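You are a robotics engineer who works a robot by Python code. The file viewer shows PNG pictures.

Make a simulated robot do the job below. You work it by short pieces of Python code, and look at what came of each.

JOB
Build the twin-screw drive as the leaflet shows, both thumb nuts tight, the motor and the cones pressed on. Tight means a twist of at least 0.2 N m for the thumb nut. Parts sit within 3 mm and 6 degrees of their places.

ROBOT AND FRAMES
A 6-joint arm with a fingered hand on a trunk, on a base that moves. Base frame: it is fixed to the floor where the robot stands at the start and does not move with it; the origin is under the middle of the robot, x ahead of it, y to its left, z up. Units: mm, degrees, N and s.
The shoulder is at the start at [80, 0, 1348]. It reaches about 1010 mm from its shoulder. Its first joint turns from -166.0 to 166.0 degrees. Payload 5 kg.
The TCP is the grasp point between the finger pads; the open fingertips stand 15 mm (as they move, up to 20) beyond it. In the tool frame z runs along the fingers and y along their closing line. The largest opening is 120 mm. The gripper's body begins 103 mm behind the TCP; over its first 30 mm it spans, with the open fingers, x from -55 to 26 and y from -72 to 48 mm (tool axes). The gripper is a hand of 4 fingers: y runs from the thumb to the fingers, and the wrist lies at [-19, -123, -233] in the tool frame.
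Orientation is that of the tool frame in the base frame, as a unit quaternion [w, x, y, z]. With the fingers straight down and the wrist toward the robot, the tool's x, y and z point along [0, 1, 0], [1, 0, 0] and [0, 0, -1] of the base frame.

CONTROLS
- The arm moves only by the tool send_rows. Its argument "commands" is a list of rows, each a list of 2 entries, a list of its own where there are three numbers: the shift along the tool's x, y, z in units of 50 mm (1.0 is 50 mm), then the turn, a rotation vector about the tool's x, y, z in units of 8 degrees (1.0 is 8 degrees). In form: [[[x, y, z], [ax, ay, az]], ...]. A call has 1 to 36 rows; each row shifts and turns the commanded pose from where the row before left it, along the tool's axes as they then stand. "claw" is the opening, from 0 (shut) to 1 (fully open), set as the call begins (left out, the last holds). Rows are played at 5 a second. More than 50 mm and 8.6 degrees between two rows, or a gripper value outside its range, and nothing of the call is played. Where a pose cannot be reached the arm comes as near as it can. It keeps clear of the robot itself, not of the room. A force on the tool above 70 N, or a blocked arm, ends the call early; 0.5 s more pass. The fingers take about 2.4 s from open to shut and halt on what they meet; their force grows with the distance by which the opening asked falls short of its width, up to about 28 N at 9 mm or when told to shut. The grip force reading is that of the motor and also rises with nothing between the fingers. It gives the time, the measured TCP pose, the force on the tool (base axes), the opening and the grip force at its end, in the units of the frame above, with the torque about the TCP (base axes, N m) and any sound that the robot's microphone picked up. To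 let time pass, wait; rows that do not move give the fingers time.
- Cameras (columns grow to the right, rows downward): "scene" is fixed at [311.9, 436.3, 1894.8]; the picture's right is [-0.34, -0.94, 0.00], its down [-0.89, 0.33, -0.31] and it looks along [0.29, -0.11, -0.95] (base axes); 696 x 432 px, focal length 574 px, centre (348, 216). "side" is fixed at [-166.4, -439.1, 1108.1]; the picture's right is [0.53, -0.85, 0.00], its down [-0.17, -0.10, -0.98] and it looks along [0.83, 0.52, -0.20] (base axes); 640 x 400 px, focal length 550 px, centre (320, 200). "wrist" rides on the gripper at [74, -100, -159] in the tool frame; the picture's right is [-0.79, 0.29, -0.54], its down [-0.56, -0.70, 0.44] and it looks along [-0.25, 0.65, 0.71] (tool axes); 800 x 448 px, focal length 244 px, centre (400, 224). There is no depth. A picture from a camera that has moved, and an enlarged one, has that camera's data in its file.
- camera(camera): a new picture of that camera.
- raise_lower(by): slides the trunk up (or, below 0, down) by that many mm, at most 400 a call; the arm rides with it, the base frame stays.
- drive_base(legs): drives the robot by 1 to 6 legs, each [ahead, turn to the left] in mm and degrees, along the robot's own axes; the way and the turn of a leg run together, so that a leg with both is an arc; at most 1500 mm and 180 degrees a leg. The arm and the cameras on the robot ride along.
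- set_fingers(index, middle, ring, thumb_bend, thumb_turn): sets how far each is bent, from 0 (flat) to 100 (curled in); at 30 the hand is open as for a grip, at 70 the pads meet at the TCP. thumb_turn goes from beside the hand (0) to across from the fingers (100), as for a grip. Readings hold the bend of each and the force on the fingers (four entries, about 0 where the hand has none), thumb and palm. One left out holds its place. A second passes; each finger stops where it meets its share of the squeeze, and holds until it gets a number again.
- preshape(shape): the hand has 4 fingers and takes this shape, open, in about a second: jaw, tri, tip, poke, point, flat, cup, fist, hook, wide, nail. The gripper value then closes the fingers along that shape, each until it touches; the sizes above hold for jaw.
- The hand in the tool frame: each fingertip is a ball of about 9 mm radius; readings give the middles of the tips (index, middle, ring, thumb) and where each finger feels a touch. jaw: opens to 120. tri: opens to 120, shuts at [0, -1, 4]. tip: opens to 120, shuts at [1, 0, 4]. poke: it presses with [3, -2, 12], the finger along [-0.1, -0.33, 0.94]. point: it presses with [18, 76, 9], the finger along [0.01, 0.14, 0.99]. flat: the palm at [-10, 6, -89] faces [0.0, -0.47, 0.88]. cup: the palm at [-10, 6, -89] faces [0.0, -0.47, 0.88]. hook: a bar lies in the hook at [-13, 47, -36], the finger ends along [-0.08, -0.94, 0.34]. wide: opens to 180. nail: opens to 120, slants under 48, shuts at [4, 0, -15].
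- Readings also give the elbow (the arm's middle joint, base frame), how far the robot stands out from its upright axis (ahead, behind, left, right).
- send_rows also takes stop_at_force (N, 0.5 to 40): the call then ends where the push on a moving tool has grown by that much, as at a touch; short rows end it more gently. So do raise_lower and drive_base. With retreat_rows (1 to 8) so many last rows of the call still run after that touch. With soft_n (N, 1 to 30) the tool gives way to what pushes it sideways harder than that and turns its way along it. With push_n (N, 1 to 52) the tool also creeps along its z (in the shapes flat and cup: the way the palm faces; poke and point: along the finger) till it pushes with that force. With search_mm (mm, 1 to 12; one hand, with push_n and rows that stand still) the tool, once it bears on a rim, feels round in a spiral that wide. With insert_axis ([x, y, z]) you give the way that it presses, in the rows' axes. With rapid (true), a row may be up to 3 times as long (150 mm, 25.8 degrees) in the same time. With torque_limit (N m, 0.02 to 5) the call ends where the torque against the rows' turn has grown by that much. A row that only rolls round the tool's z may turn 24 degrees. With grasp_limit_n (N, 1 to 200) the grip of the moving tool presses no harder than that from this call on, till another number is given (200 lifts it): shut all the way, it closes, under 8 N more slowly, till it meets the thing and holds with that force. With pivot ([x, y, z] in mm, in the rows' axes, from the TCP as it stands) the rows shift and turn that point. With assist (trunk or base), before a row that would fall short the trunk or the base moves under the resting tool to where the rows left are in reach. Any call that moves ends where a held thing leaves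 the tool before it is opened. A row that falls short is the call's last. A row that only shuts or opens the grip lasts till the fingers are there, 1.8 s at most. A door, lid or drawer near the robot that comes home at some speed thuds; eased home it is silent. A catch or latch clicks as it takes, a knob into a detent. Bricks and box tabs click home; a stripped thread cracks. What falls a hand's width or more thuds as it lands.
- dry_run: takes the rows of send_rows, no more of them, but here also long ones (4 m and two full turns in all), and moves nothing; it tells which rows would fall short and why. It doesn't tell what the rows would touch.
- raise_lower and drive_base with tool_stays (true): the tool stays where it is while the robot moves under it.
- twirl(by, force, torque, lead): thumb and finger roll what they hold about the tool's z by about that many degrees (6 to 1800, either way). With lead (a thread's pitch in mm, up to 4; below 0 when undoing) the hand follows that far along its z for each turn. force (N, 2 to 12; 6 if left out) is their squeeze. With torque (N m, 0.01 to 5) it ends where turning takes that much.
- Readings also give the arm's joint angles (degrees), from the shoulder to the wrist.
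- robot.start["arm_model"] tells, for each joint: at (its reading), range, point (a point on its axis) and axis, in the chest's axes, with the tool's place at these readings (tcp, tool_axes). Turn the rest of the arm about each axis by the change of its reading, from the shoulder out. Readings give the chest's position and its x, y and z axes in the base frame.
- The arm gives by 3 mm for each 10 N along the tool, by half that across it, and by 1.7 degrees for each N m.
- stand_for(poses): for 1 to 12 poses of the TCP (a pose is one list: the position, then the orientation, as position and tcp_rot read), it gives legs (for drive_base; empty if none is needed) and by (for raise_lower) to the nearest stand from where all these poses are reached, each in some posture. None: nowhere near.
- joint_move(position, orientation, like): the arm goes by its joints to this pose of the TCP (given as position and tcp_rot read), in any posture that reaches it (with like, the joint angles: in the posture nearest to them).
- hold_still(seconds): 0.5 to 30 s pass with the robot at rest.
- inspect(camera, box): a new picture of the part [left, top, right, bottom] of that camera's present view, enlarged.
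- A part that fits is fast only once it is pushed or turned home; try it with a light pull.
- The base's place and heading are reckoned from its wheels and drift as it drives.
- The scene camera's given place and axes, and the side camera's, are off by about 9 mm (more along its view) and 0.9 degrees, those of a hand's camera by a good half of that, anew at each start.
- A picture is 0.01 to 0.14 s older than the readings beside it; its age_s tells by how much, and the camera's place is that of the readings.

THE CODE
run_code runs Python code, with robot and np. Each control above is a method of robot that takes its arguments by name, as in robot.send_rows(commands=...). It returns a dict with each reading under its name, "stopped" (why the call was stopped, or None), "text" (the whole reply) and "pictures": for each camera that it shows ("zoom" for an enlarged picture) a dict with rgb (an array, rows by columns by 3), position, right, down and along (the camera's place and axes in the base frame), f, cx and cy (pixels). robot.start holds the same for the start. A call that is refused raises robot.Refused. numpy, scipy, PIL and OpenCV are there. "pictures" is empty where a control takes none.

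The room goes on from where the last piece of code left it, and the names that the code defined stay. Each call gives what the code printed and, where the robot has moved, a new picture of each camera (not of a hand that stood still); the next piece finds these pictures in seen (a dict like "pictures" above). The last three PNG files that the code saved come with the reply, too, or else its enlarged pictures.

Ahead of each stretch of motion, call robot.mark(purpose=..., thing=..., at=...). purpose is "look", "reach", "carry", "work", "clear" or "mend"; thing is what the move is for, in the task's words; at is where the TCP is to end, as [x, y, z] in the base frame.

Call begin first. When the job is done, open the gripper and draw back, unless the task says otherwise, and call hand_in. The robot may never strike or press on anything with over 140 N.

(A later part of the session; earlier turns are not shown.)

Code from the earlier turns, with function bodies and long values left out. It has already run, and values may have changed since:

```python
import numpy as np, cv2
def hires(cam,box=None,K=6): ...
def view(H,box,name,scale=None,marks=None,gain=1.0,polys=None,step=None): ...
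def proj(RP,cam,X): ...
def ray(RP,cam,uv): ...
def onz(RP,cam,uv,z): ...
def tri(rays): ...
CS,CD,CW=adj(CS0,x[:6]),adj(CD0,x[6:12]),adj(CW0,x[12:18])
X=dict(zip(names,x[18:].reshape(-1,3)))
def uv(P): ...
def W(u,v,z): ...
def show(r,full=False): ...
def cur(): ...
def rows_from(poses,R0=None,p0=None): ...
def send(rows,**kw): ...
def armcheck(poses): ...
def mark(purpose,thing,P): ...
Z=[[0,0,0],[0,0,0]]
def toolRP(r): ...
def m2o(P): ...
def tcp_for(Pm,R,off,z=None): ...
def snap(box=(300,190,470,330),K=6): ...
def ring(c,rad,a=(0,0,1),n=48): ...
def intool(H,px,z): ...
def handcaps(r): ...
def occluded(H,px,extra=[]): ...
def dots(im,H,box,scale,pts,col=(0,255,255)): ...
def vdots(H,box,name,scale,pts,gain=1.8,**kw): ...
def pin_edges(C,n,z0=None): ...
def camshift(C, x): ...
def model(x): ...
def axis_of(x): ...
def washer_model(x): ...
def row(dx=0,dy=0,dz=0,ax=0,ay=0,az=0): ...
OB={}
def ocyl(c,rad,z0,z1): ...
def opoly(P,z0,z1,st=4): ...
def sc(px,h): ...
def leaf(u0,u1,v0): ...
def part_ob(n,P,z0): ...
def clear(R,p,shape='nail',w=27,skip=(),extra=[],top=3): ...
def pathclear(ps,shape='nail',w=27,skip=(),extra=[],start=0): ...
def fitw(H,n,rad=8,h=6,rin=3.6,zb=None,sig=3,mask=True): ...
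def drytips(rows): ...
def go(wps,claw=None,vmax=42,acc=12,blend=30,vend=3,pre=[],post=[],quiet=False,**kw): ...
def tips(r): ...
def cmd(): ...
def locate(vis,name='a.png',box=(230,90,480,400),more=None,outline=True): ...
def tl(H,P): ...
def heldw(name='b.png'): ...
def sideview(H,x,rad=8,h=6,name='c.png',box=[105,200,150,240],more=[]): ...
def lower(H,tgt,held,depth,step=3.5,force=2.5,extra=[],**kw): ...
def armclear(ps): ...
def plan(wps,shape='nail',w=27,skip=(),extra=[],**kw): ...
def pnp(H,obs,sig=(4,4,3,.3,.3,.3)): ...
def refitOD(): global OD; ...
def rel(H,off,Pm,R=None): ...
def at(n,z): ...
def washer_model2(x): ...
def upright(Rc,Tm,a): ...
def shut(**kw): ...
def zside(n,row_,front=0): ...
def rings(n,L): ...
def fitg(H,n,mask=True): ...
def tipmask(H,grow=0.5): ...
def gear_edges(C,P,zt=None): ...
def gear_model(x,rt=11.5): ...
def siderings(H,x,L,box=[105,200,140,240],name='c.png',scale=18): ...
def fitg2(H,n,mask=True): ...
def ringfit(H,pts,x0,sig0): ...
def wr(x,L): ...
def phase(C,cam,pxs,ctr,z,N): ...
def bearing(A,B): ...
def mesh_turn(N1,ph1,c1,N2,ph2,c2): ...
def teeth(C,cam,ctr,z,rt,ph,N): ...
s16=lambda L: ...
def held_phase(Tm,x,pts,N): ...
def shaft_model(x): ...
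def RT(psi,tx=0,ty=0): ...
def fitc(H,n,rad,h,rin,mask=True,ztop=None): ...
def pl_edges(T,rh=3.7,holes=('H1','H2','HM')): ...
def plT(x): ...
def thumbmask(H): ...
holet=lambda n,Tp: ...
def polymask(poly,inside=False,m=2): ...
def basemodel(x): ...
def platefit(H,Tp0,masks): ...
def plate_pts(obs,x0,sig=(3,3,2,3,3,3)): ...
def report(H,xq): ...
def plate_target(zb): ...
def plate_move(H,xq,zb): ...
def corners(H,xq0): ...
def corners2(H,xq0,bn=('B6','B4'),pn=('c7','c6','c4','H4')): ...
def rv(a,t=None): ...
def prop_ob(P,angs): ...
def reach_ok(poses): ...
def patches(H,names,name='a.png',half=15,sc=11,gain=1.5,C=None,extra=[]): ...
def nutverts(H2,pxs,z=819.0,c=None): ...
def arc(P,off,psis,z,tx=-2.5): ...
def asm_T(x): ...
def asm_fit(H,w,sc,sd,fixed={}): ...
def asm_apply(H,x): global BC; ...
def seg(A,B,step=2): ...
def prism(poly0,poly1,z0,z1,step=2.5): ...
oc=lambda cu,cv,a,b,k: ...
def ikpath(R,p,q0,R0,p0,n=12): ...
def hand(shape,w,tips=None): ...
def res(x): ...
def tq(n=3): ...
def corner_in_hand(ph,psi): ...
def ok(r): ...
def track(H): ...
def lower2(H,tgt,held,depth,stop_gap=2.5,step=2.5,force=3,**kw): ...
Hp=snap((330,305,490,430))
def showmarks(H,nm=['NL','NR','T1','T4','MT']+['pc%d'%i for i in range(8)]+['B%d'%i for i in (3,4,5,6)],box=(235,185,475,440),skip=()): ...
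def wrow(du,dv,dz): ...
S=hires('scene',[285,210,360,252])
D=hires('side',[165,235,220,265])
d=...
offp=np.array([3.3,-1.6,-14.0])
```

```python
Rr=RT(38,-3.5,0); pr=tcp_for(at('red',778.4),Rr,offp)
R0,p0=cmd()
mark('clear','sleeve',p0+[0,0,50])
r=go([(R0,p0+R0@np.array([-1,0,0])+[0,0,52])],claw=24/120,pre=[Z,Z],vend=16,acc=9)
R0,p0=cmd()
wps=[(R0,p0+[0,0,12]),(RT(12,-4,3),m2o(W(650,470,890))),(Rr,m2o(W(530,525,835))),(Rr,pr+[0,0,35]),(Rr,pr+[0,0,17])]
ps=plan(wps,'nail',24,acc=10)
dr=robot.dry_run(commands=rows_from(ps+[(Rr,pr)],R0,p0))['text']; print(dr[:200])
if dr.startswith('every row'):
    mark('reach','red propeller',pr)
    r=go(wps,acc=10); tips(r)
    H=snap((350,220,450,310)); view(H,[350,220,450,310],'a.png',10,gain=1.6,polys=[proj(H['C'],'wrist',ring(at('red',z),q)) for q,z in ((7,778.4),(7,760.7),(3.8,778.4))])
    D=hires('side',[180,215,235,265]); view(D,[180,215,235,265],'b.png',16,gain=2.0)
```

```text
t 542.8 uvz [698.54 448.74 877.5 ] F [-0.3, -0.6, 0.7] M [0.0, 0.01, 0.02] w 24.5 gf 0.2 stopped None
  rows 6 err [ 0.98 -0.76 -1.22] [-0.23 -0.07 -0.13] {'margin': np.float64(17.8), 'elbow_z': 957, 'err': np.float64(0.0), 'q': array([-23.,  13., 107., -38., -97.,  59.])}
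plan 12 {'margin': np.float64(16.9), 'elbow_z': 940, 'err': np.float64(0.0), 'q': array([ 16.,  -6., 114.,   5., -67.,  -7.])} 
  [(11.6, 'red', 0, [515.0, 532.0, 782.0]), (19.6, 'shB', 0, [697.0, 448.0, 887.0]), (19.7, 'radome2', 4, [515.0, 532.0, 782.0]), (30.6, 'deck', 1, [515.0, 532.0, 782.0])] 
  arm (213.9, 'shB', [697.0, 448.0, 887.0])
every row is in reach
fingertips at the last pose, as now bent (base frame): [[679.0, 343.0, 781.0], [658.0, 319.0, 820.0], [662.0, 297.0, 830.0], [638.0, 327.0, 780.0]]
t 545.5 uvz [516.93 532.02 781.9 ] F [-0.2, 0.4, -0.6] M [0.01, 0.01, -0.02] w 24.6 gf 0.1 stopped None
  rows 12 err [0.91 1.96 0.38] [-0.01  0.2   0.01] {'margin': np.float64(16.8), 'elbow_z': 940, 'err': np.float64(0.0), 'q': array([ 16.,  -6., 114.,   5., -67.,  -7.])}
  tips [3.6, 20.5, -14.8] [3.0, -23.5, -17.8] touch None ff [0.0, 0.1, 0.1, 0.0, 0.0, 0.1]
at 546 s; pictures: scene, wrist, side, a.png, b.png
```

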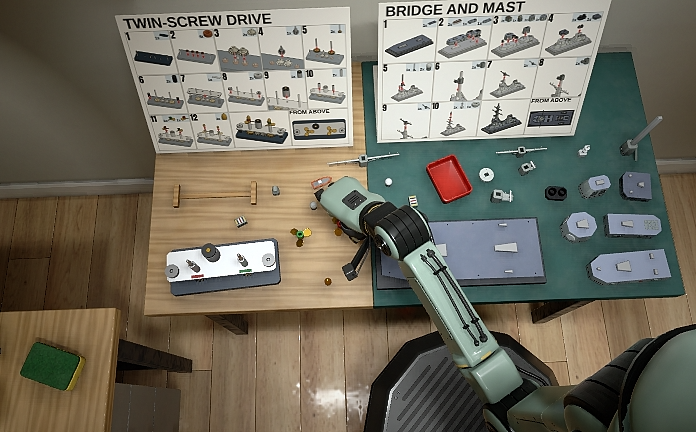

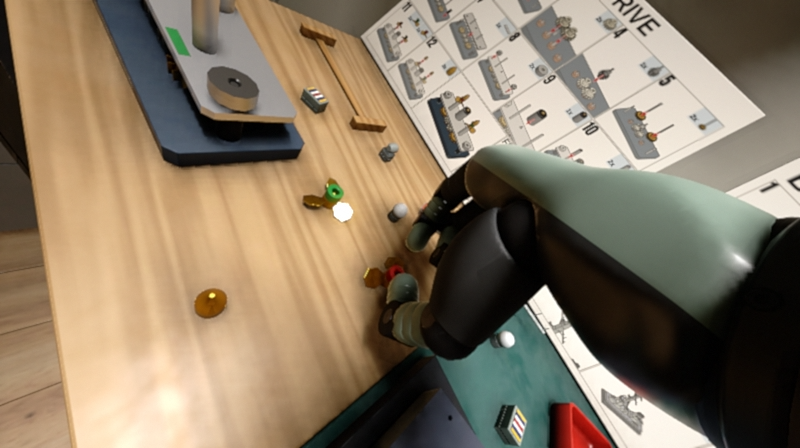

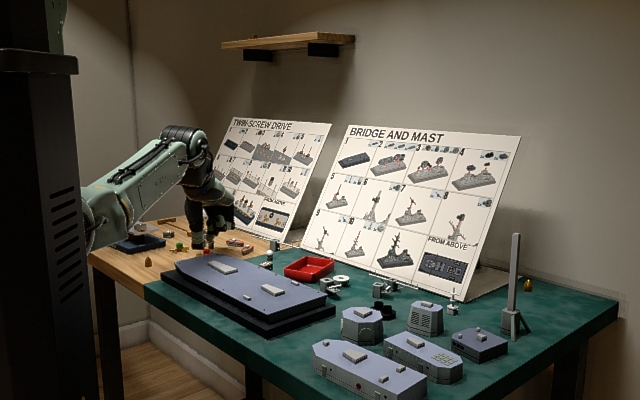

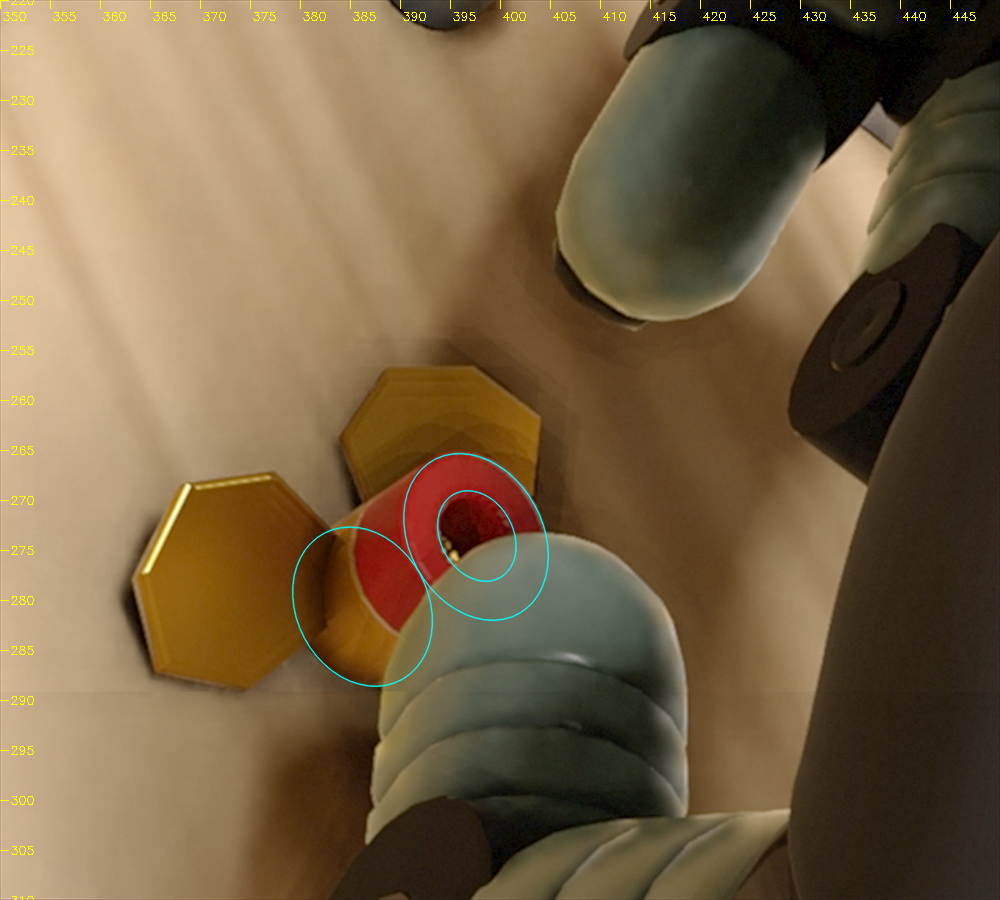

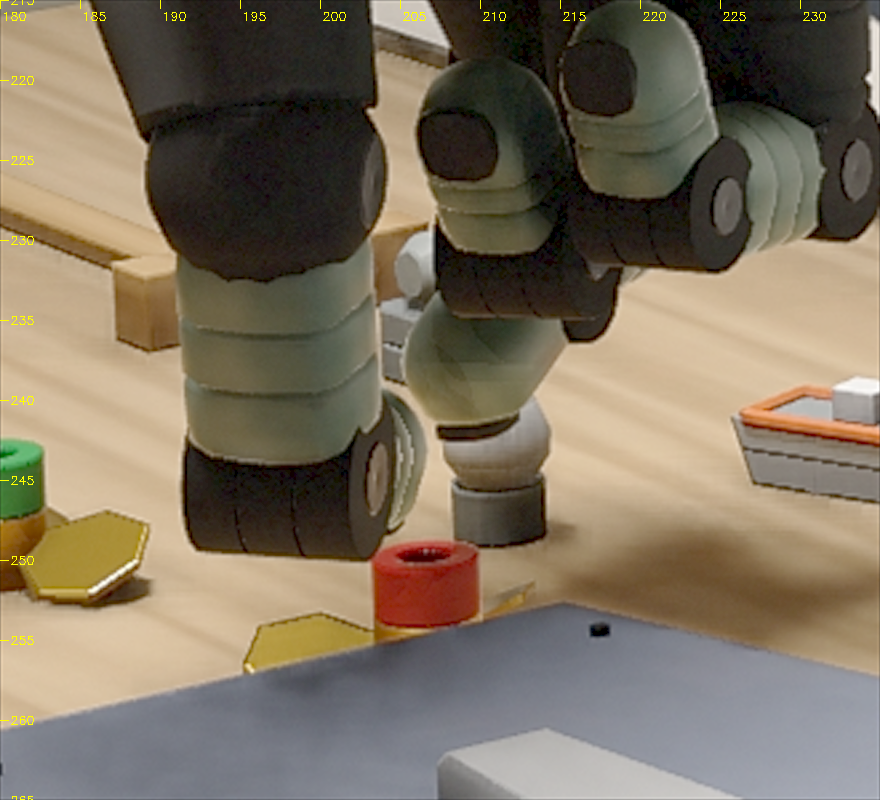

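```python
t=intool(H,(397.6,273.7),778.4); d=t-offp
lag=cur()[0].T@(cur()[1]-cmd()[1]); print(t,d,lag)
d=d+0.5*lag-[0,0,0.3]
r=send([row(*(d*k)) for k in (.3,.25,.2,.15,.1)],stop_at_force=2); show(r); tips(r)
T1=toolRP(H['r']); P=T1[1]+T1[0]@t; g=cur()[0].T@(P-cur()[1]); print('top now',g)
H=snap((350,220,450,310)); view(H,[350,220,450,310],'a.png',10,gain=1.6,polys=[proj(H['C'],'wrist',ring(at('red',z),q)) for q,z in ((7,778.4),(3.8,778.4))])
D=hires('side',[180,215,235,265]); view(D,[180,215,235,265],'b.png',16,gain=2.0)
```

```text
[ 2.35 -3.4   2.69] [-0.95 -1.8  16.69] [ 1.57  1.29 -0.3 ]
t 546.8 uvz [515.12 532.59 765.2 ] F [-0.9, -0.9, 0.0] M [0.0, -0.01, -0.03] w 24.6 gf 0.1 stopped None
  tips [3.6, 20.5, -14.8] [3.0, -23.5, -17.8] touch None ff [0.1, 0.1, 0.0, 0.1, 0.0, 0.1]
top now [  4.14  -1.77 -13.94]
at 547 s; pictures: scene, wrist, side, a.png, b.png
```

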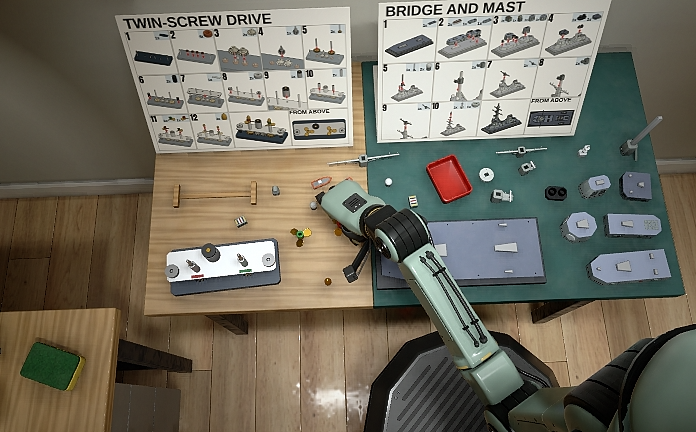

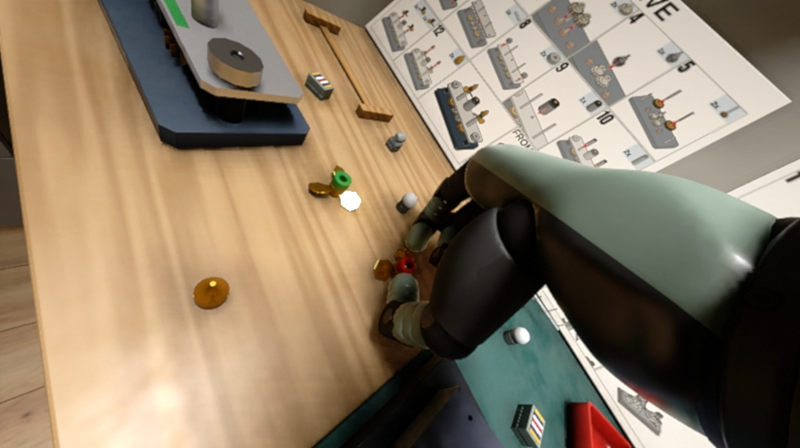

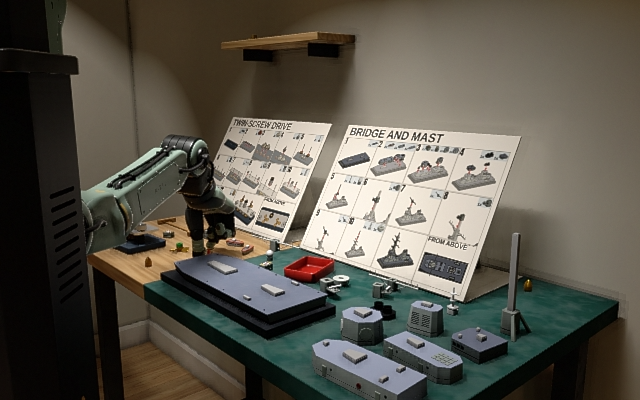

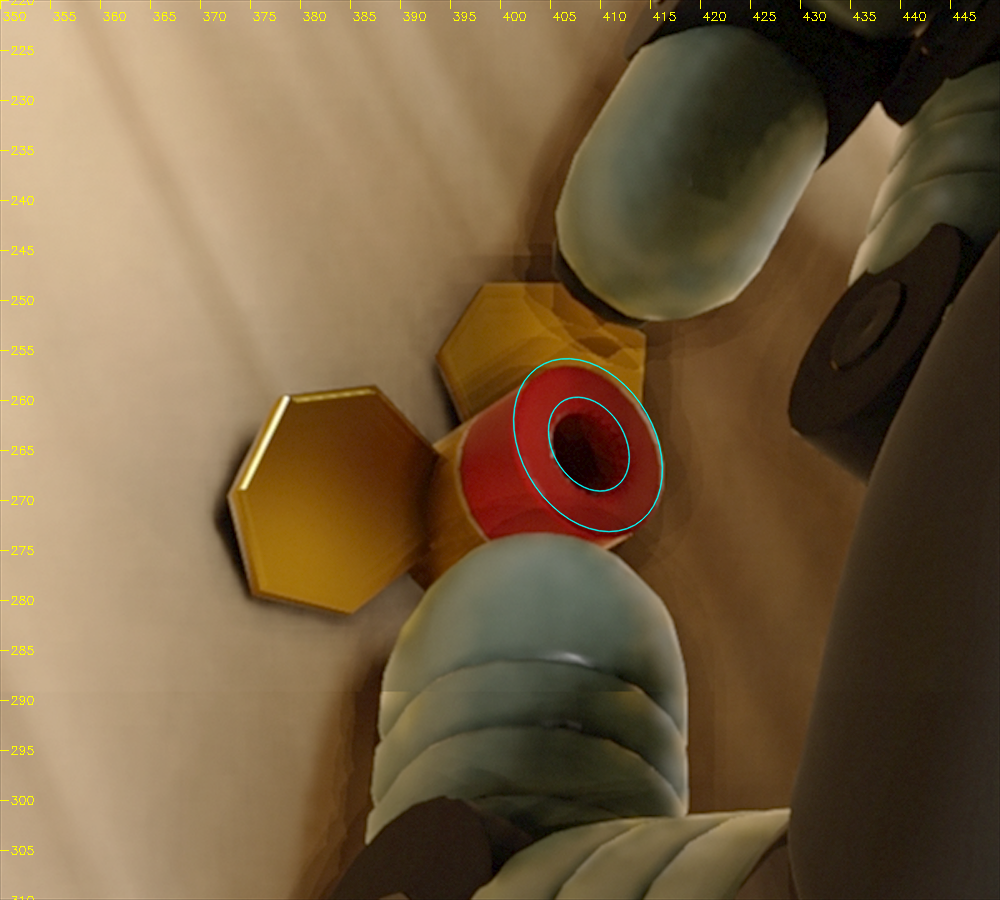

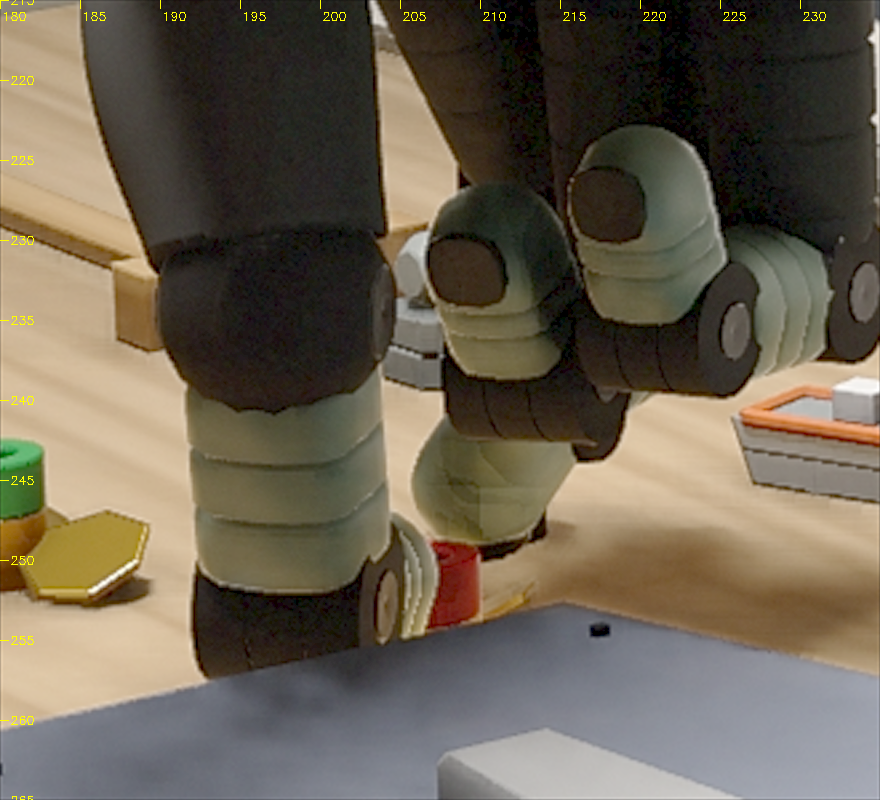

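```python
r=send([row(0.3,0,1.5)],stop_at_force=2); g=cur()[0].T@(P-cur()[1]); print('top now',g,r['stopped'])
r=shut(grasp_limit_n=7)
H=snap((350,220,450,310)); view(H,[350,220,450,310],'a.png',10,gain=1.6,polys=[proj(H['C'],'wrist',ring(at('red',z),q)) for q,z in ((7,778.4),(3.8,778.4))])
D=hires('side',[180,215,235,265]); view(D,[180,215,235,265],'b.png',16,gain=2.0)
```

```text
top now [  3.03   0.09 -14.54] None
t 549.4 uvz [514.78 530.5  765.  ] F [0.4, 1.2, 1.9] M [-0.02, -0.01, 0.01] w 7.5 gf 3.4 stopped None
  tips [5.5, 11.6, -14.4] [2.7, -16.7, -16.5] touch [[4.4, 4.1, -13.0], -, -, [4.7, -9.2, -14.1]] ff [2.6, 0.0, 0.0, 0.0, 2.8, 0.0]
at 549 s; pictures: scene, wrist, side, a.png, b.png
```

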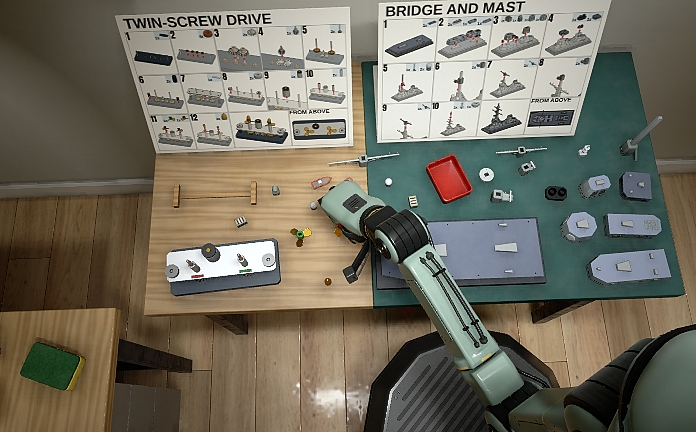

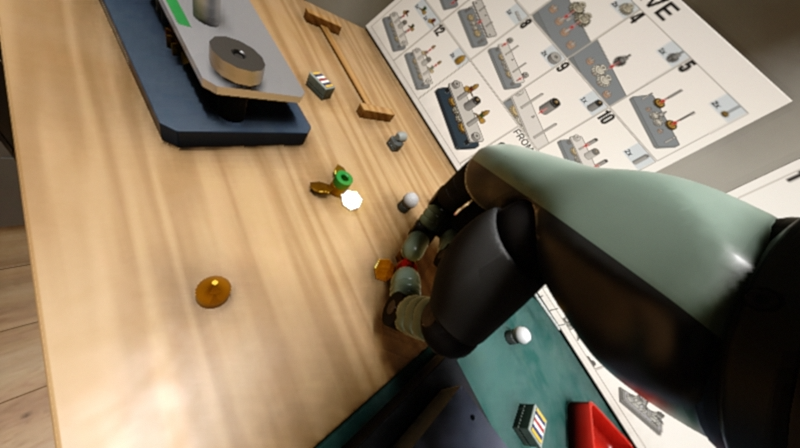

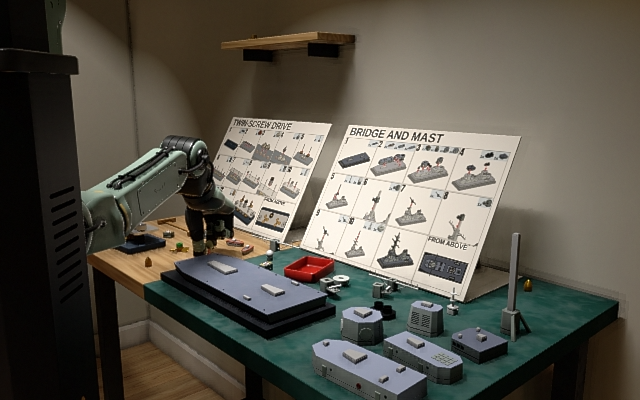

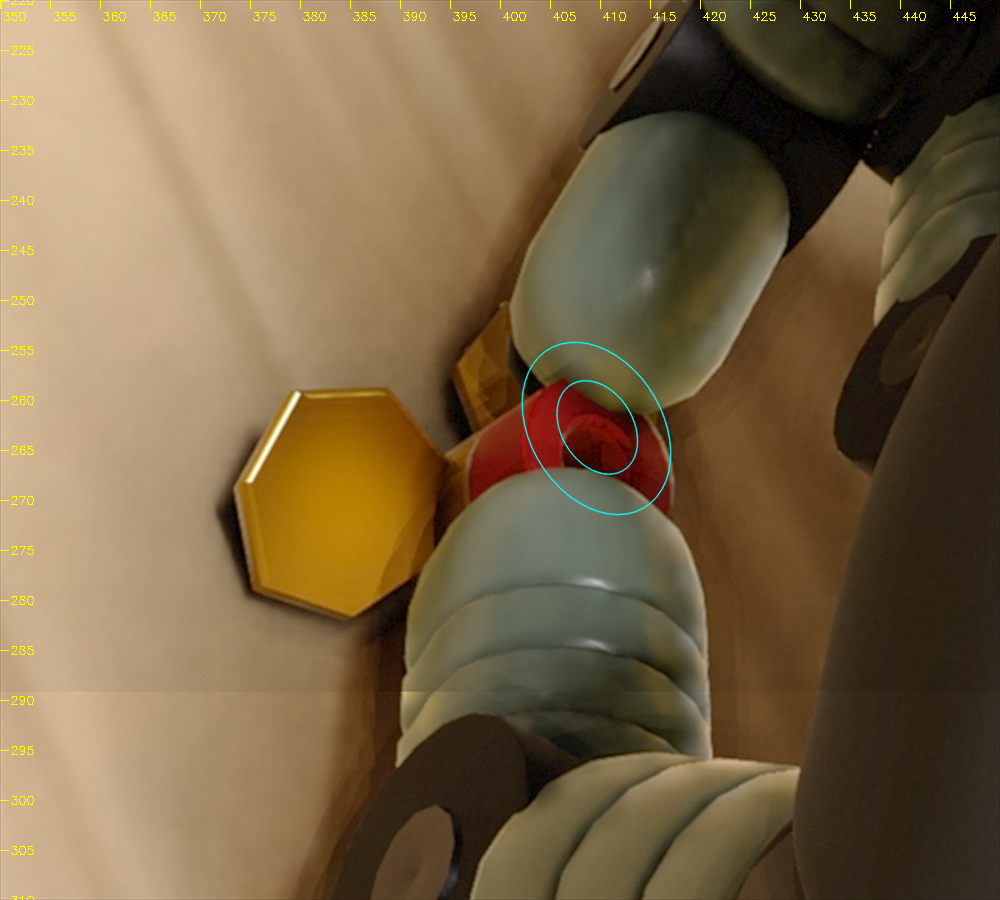

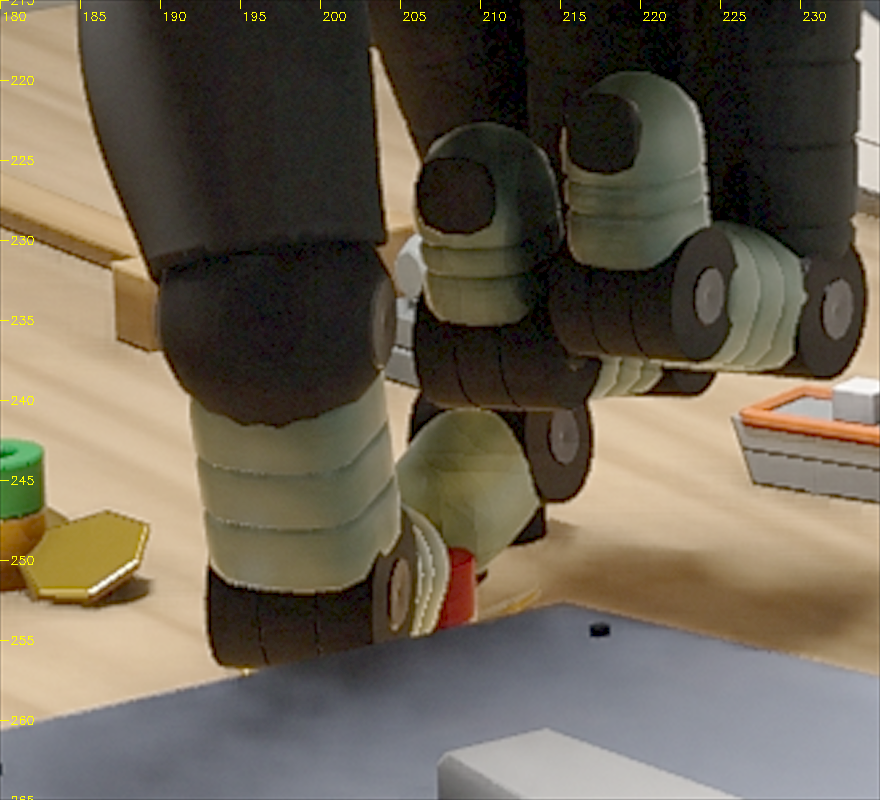

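```python
r=send([Z,Z],claw=0,grasp_limit_n=7); show(r); tips(r)
H=snap((350,220,450,310)); view(H,[365,240,430,295],'a.png',15,gain=1.8)
D=hires('side',[185,235,225,262]); view(D,[185,235,225,262],'b.png',24,gain=2.0,polys=[proj(CD,'side',ring(at('red',z),7)) for z in (778.4,)])
```

```text
t 549.9 uvz [514.78 530.5  765.  ] F [-1.2, 0.7, 2.0] M [0.04, -0.04, 0.01] w 7.6 gf 2.7 stopped None
  tips [5.5, 11.6, -14.4] [2.7, -16.7, -16.5] touch [[4.4, 4.3, -13.2], -, -, [4.7, -8.7, -13.9]] ff [2.6, 0.0, 0.0, 0.1, 2.8, 0.0]
at 550 s; pictures: scene, wrist, side, a.png, b.png
```

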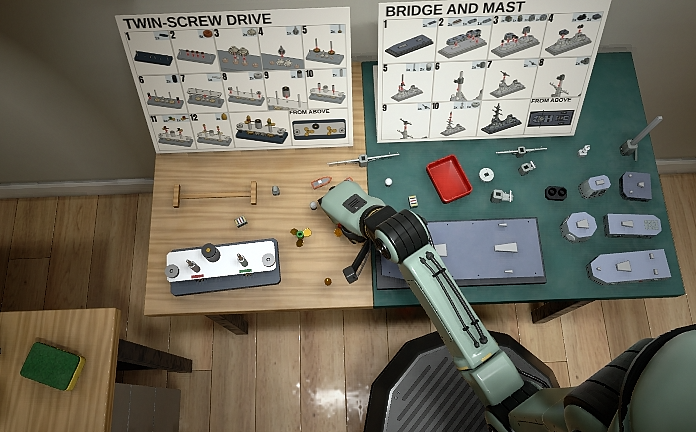

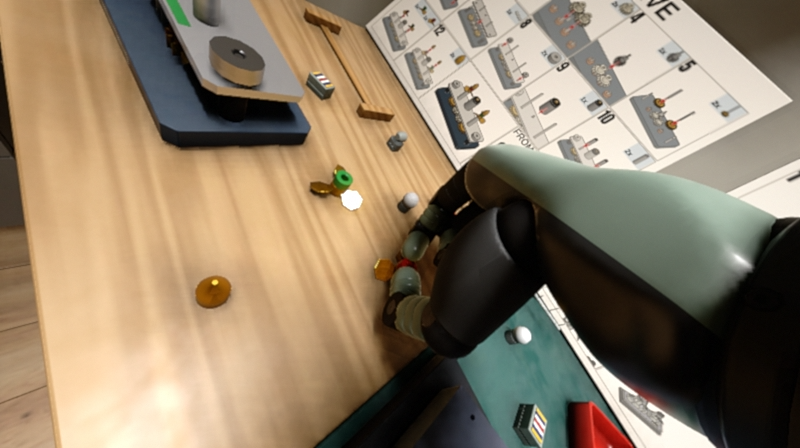

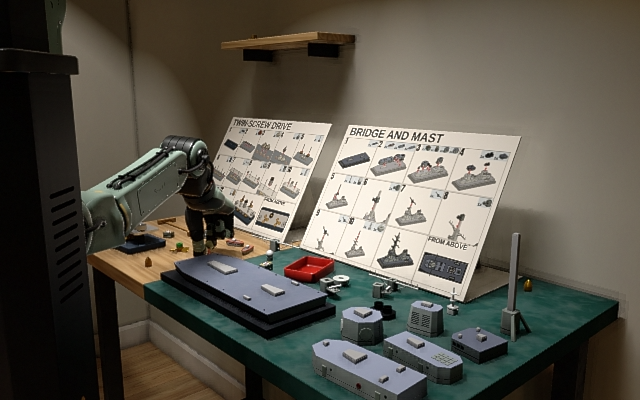

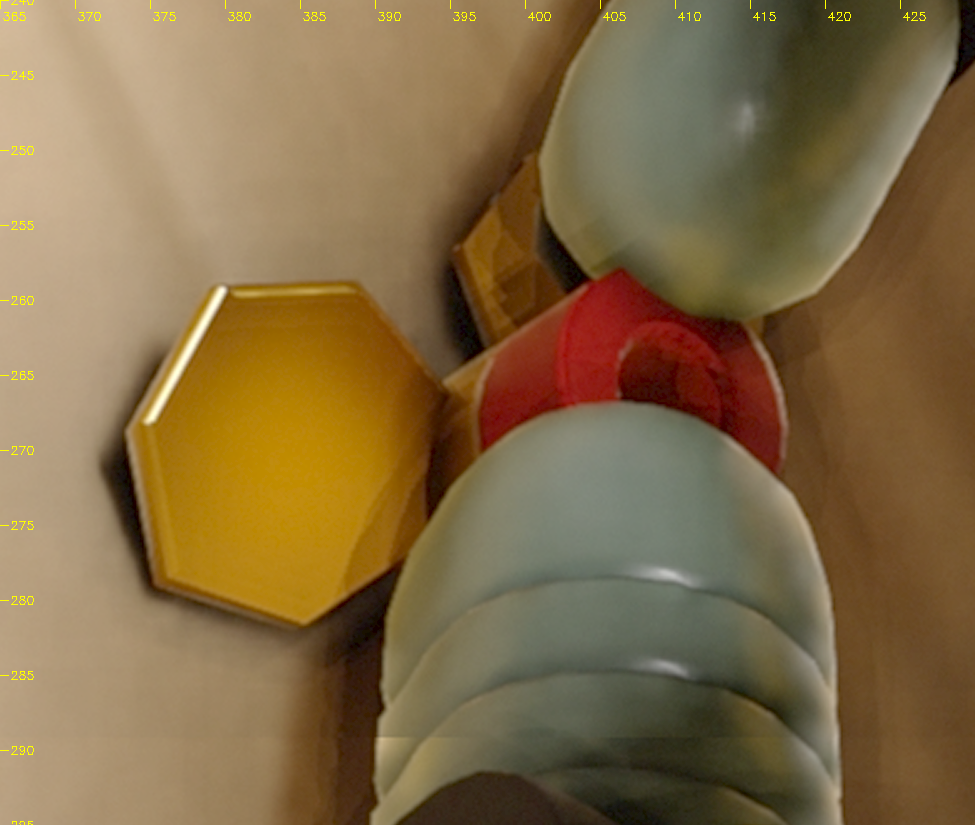

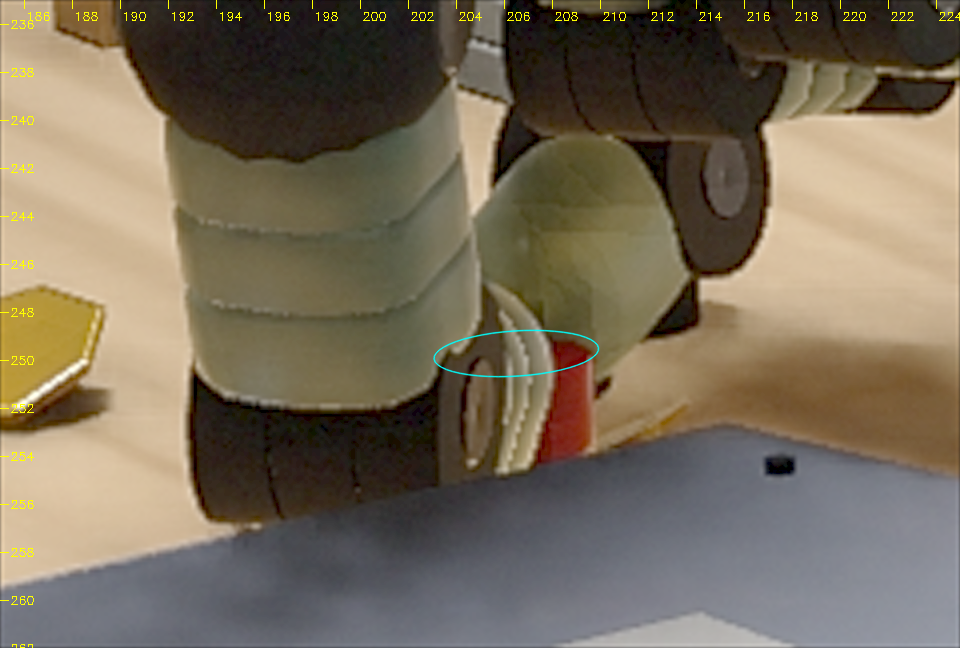

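```python
r=send([Z],claw=18/120); show(r)
print(cur()[1]-cmd()[1])
r=send([row(0,-0.3,1.5),row(0,0,1.3)],stop_at_force=2); g=cur()[0].T@(P-cur()[1]); print('top now',g,r['stopped']); show(r); tips(r)
r=shut(grasp_limit_n=7)
H=snap((350,220,450,310)); view(H,[365,240,430,295],'a.png',15,gain=1.8)
D=hires('side',[185,235,225,262]); view(D,[185,235,225,262],'b.png',24,gain=2.0,polys=[proj(CD,'side',ring(at('red',z),7)) for z in (778.4,)])
```

```text
t 551.4 uvz [514.84 530.69 764.5 ] F [-0.1, 0.5, 0.1] M [0.03, -0.02, 0.0] w 19.2 gf 0.1 stopped None
[-0.93  0.44  0.57]
top now [  4.47  -1.61 -17.85] None
t 552.1 uvz [514.89 532.87 761.3 ] F [-0.1, -0.1, 0.1] M [-0.01, -0.01, -0.02] w 18.9 gf 0.1 stopped None
  tips [4.4, 19.2, -13.9] [3.5, -18.8, -17.5] touch None ff [0.1, 0.0, 0.0, 0.0, 0.1, 0.0]
t 553.4 uvz [514.74 532.71 761.1 ] F [-0.7, -0.7, 0.4] M [-0.03, -0.01, -0.02] w 8.9 gf 7.2 stopped None
  tips [5.0, 12.3, -15.0] [3.2, -16.3, -18.6] touch [[4.6, 4.7, -15.1], -, -, [3.1, -7.8, -16.0]] ff [4.5, 0.1, 0.0, 0.0, 4.5, 0.0]
at 553 s; pictures: scene, wrist, side, a.png, b.png
```

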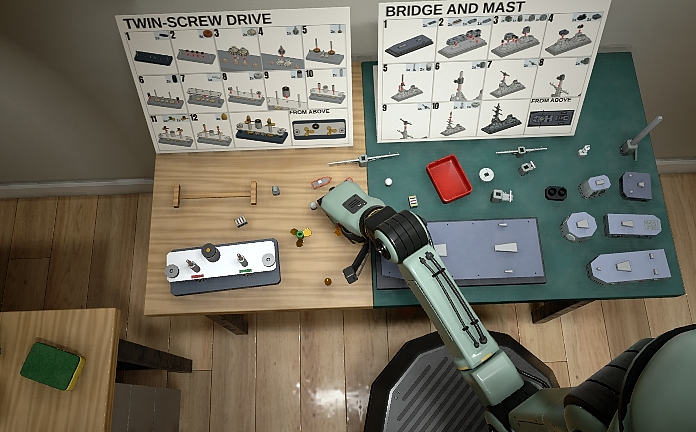

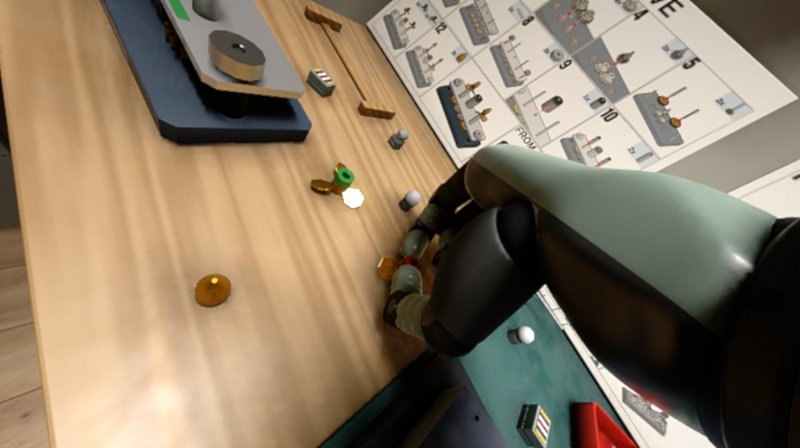

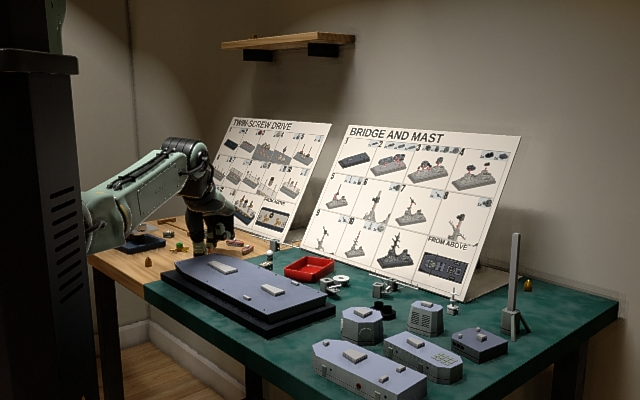

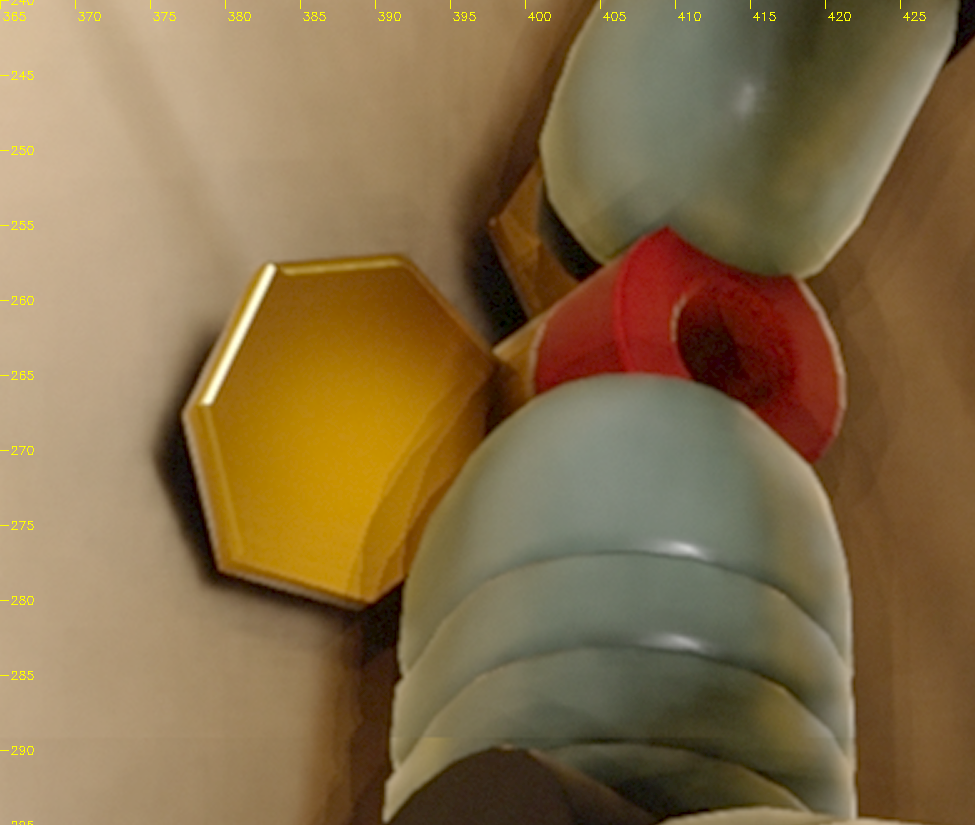

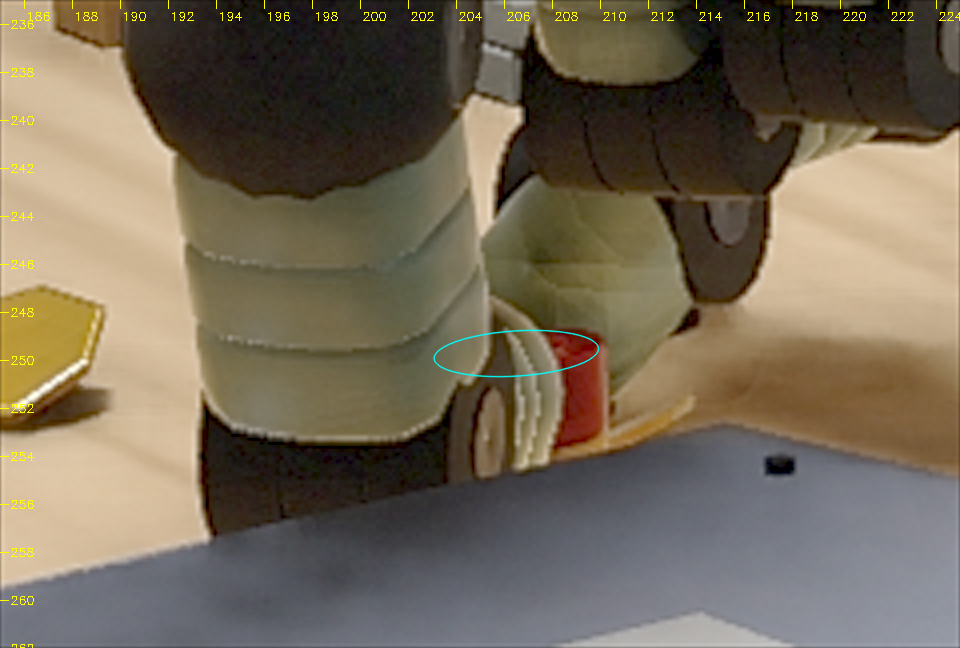

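```python
OB.pop('red',None)
R0,p0=cmd(); Rr2=RT(35.5,-4.5,0); dns=Rr2.T@np.array([0,0,-1.]); botp=np.array([3.3,-2.0,-18.5])+dns*17.7
ex=[(botp-dns*12,botp-dns*7,7)]+[(botp-dns*5+15*np.array([np.cos(k),np.sin(k),0]),botp-dns*5.1+15*np.array([np.cos(k),np.sin(k),0]),9) for k in np.radians([90,210,330])]
ph=tcp_for(at('T1',882.5),Rr2,botp)+[0,0,0.0]
wps=[(R0,p0+[0,0,45]),(Rr,m2o(W(580,505,880))),(Rr2,m2o(W(690,470,912))),(Rr2,ph+[0,0,20]),(Rr2,ph)]
ps=plan(wps,'nail',10,extra=ex,vmax=38,acc=9); print(uv(ph))
mark('carry','red propeller',ph-[0,0,34])
r=go(wps,vmax=38,acc=9); tips(r)
H=snap((230,170,490,448)); H['cmd']=cmd()
showmarks(H,box=(235,175,485,440))
view(H,[360,235,440,305],'b.png',12,gain=2.0,marks=[H['pp']['T1']])
D=hires('side',[90,168,128,205]); view(D,[90,168,128,205],'c.png',22,gain=2.0,polys=[proj(CD,'side',ring(X['T1'],3))])
```

```text
plan 15 {'margin': np.float64(23.9), 'elbow_z': 940, 'err': np.float64(0.0), 'q': array([-21.,  19.,  99., -21., -82.,  28.])} 
  [(6.5, 'shA', 19, [793.0, 441.0, 882.0]), (18.3, 'radome2', 4, [515.0, 532.0, 770.0]), (29.3, 'shB', 22, [692.0, 471.0, 909.0]), (30.4, 'deck', 1, [515.0, 532.0, 770.0])] 
  arm (189.1, 'shB', [793.0, 441.0, 882.0])
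[792.54 441.36 881.91]
t 556.9 uvz [794.03 440.11 881.3 ] F [0.3, 0.9, -0.1] M [-0.04, 0.03, 0.01] w 7.3 gf 6.7 stopped None
  rows 15 err [-0.75  1.79 -0.61] [ 0.19  0.01 -0.1 ] {'margin': np.float64(23.9), 'elbow_z': 940, 'err': np.float64(0.0), 'q': array([-21.,  19.,  99., -21., -82.,  28.])}
  tips [5.0, 11.2, -13.6] [2.6, -14.7, -16.7] touch [[3.3, 5.7, -12.3], -, -, [2.0, -7.7, -15.0]] ff [5.7, 0.0, 0.0, 0.1, 5.8, 0.0]
{'NL': [339.6, 255.5], 'NR': [447.5, 428.5], 'T1': [396.5, 274.5], 'T4': [463.2, 376.8], 'MT': [414.8, 302.5], 'pc0': [359.8, 241.4], 'pc1': [461.2, 399.0], 'pc2': [462.0, 407.5], 'pc5': [316.3, 261.8], 'pc6': [318.1, 255.6], 'pc7': [354.3, 239.3], 'B5': [289.2, 280.4], 'B6': [291.3, 272.5]}
at 557 s; pictures: scene, wrist, side, a.png, b.png, c.png
```

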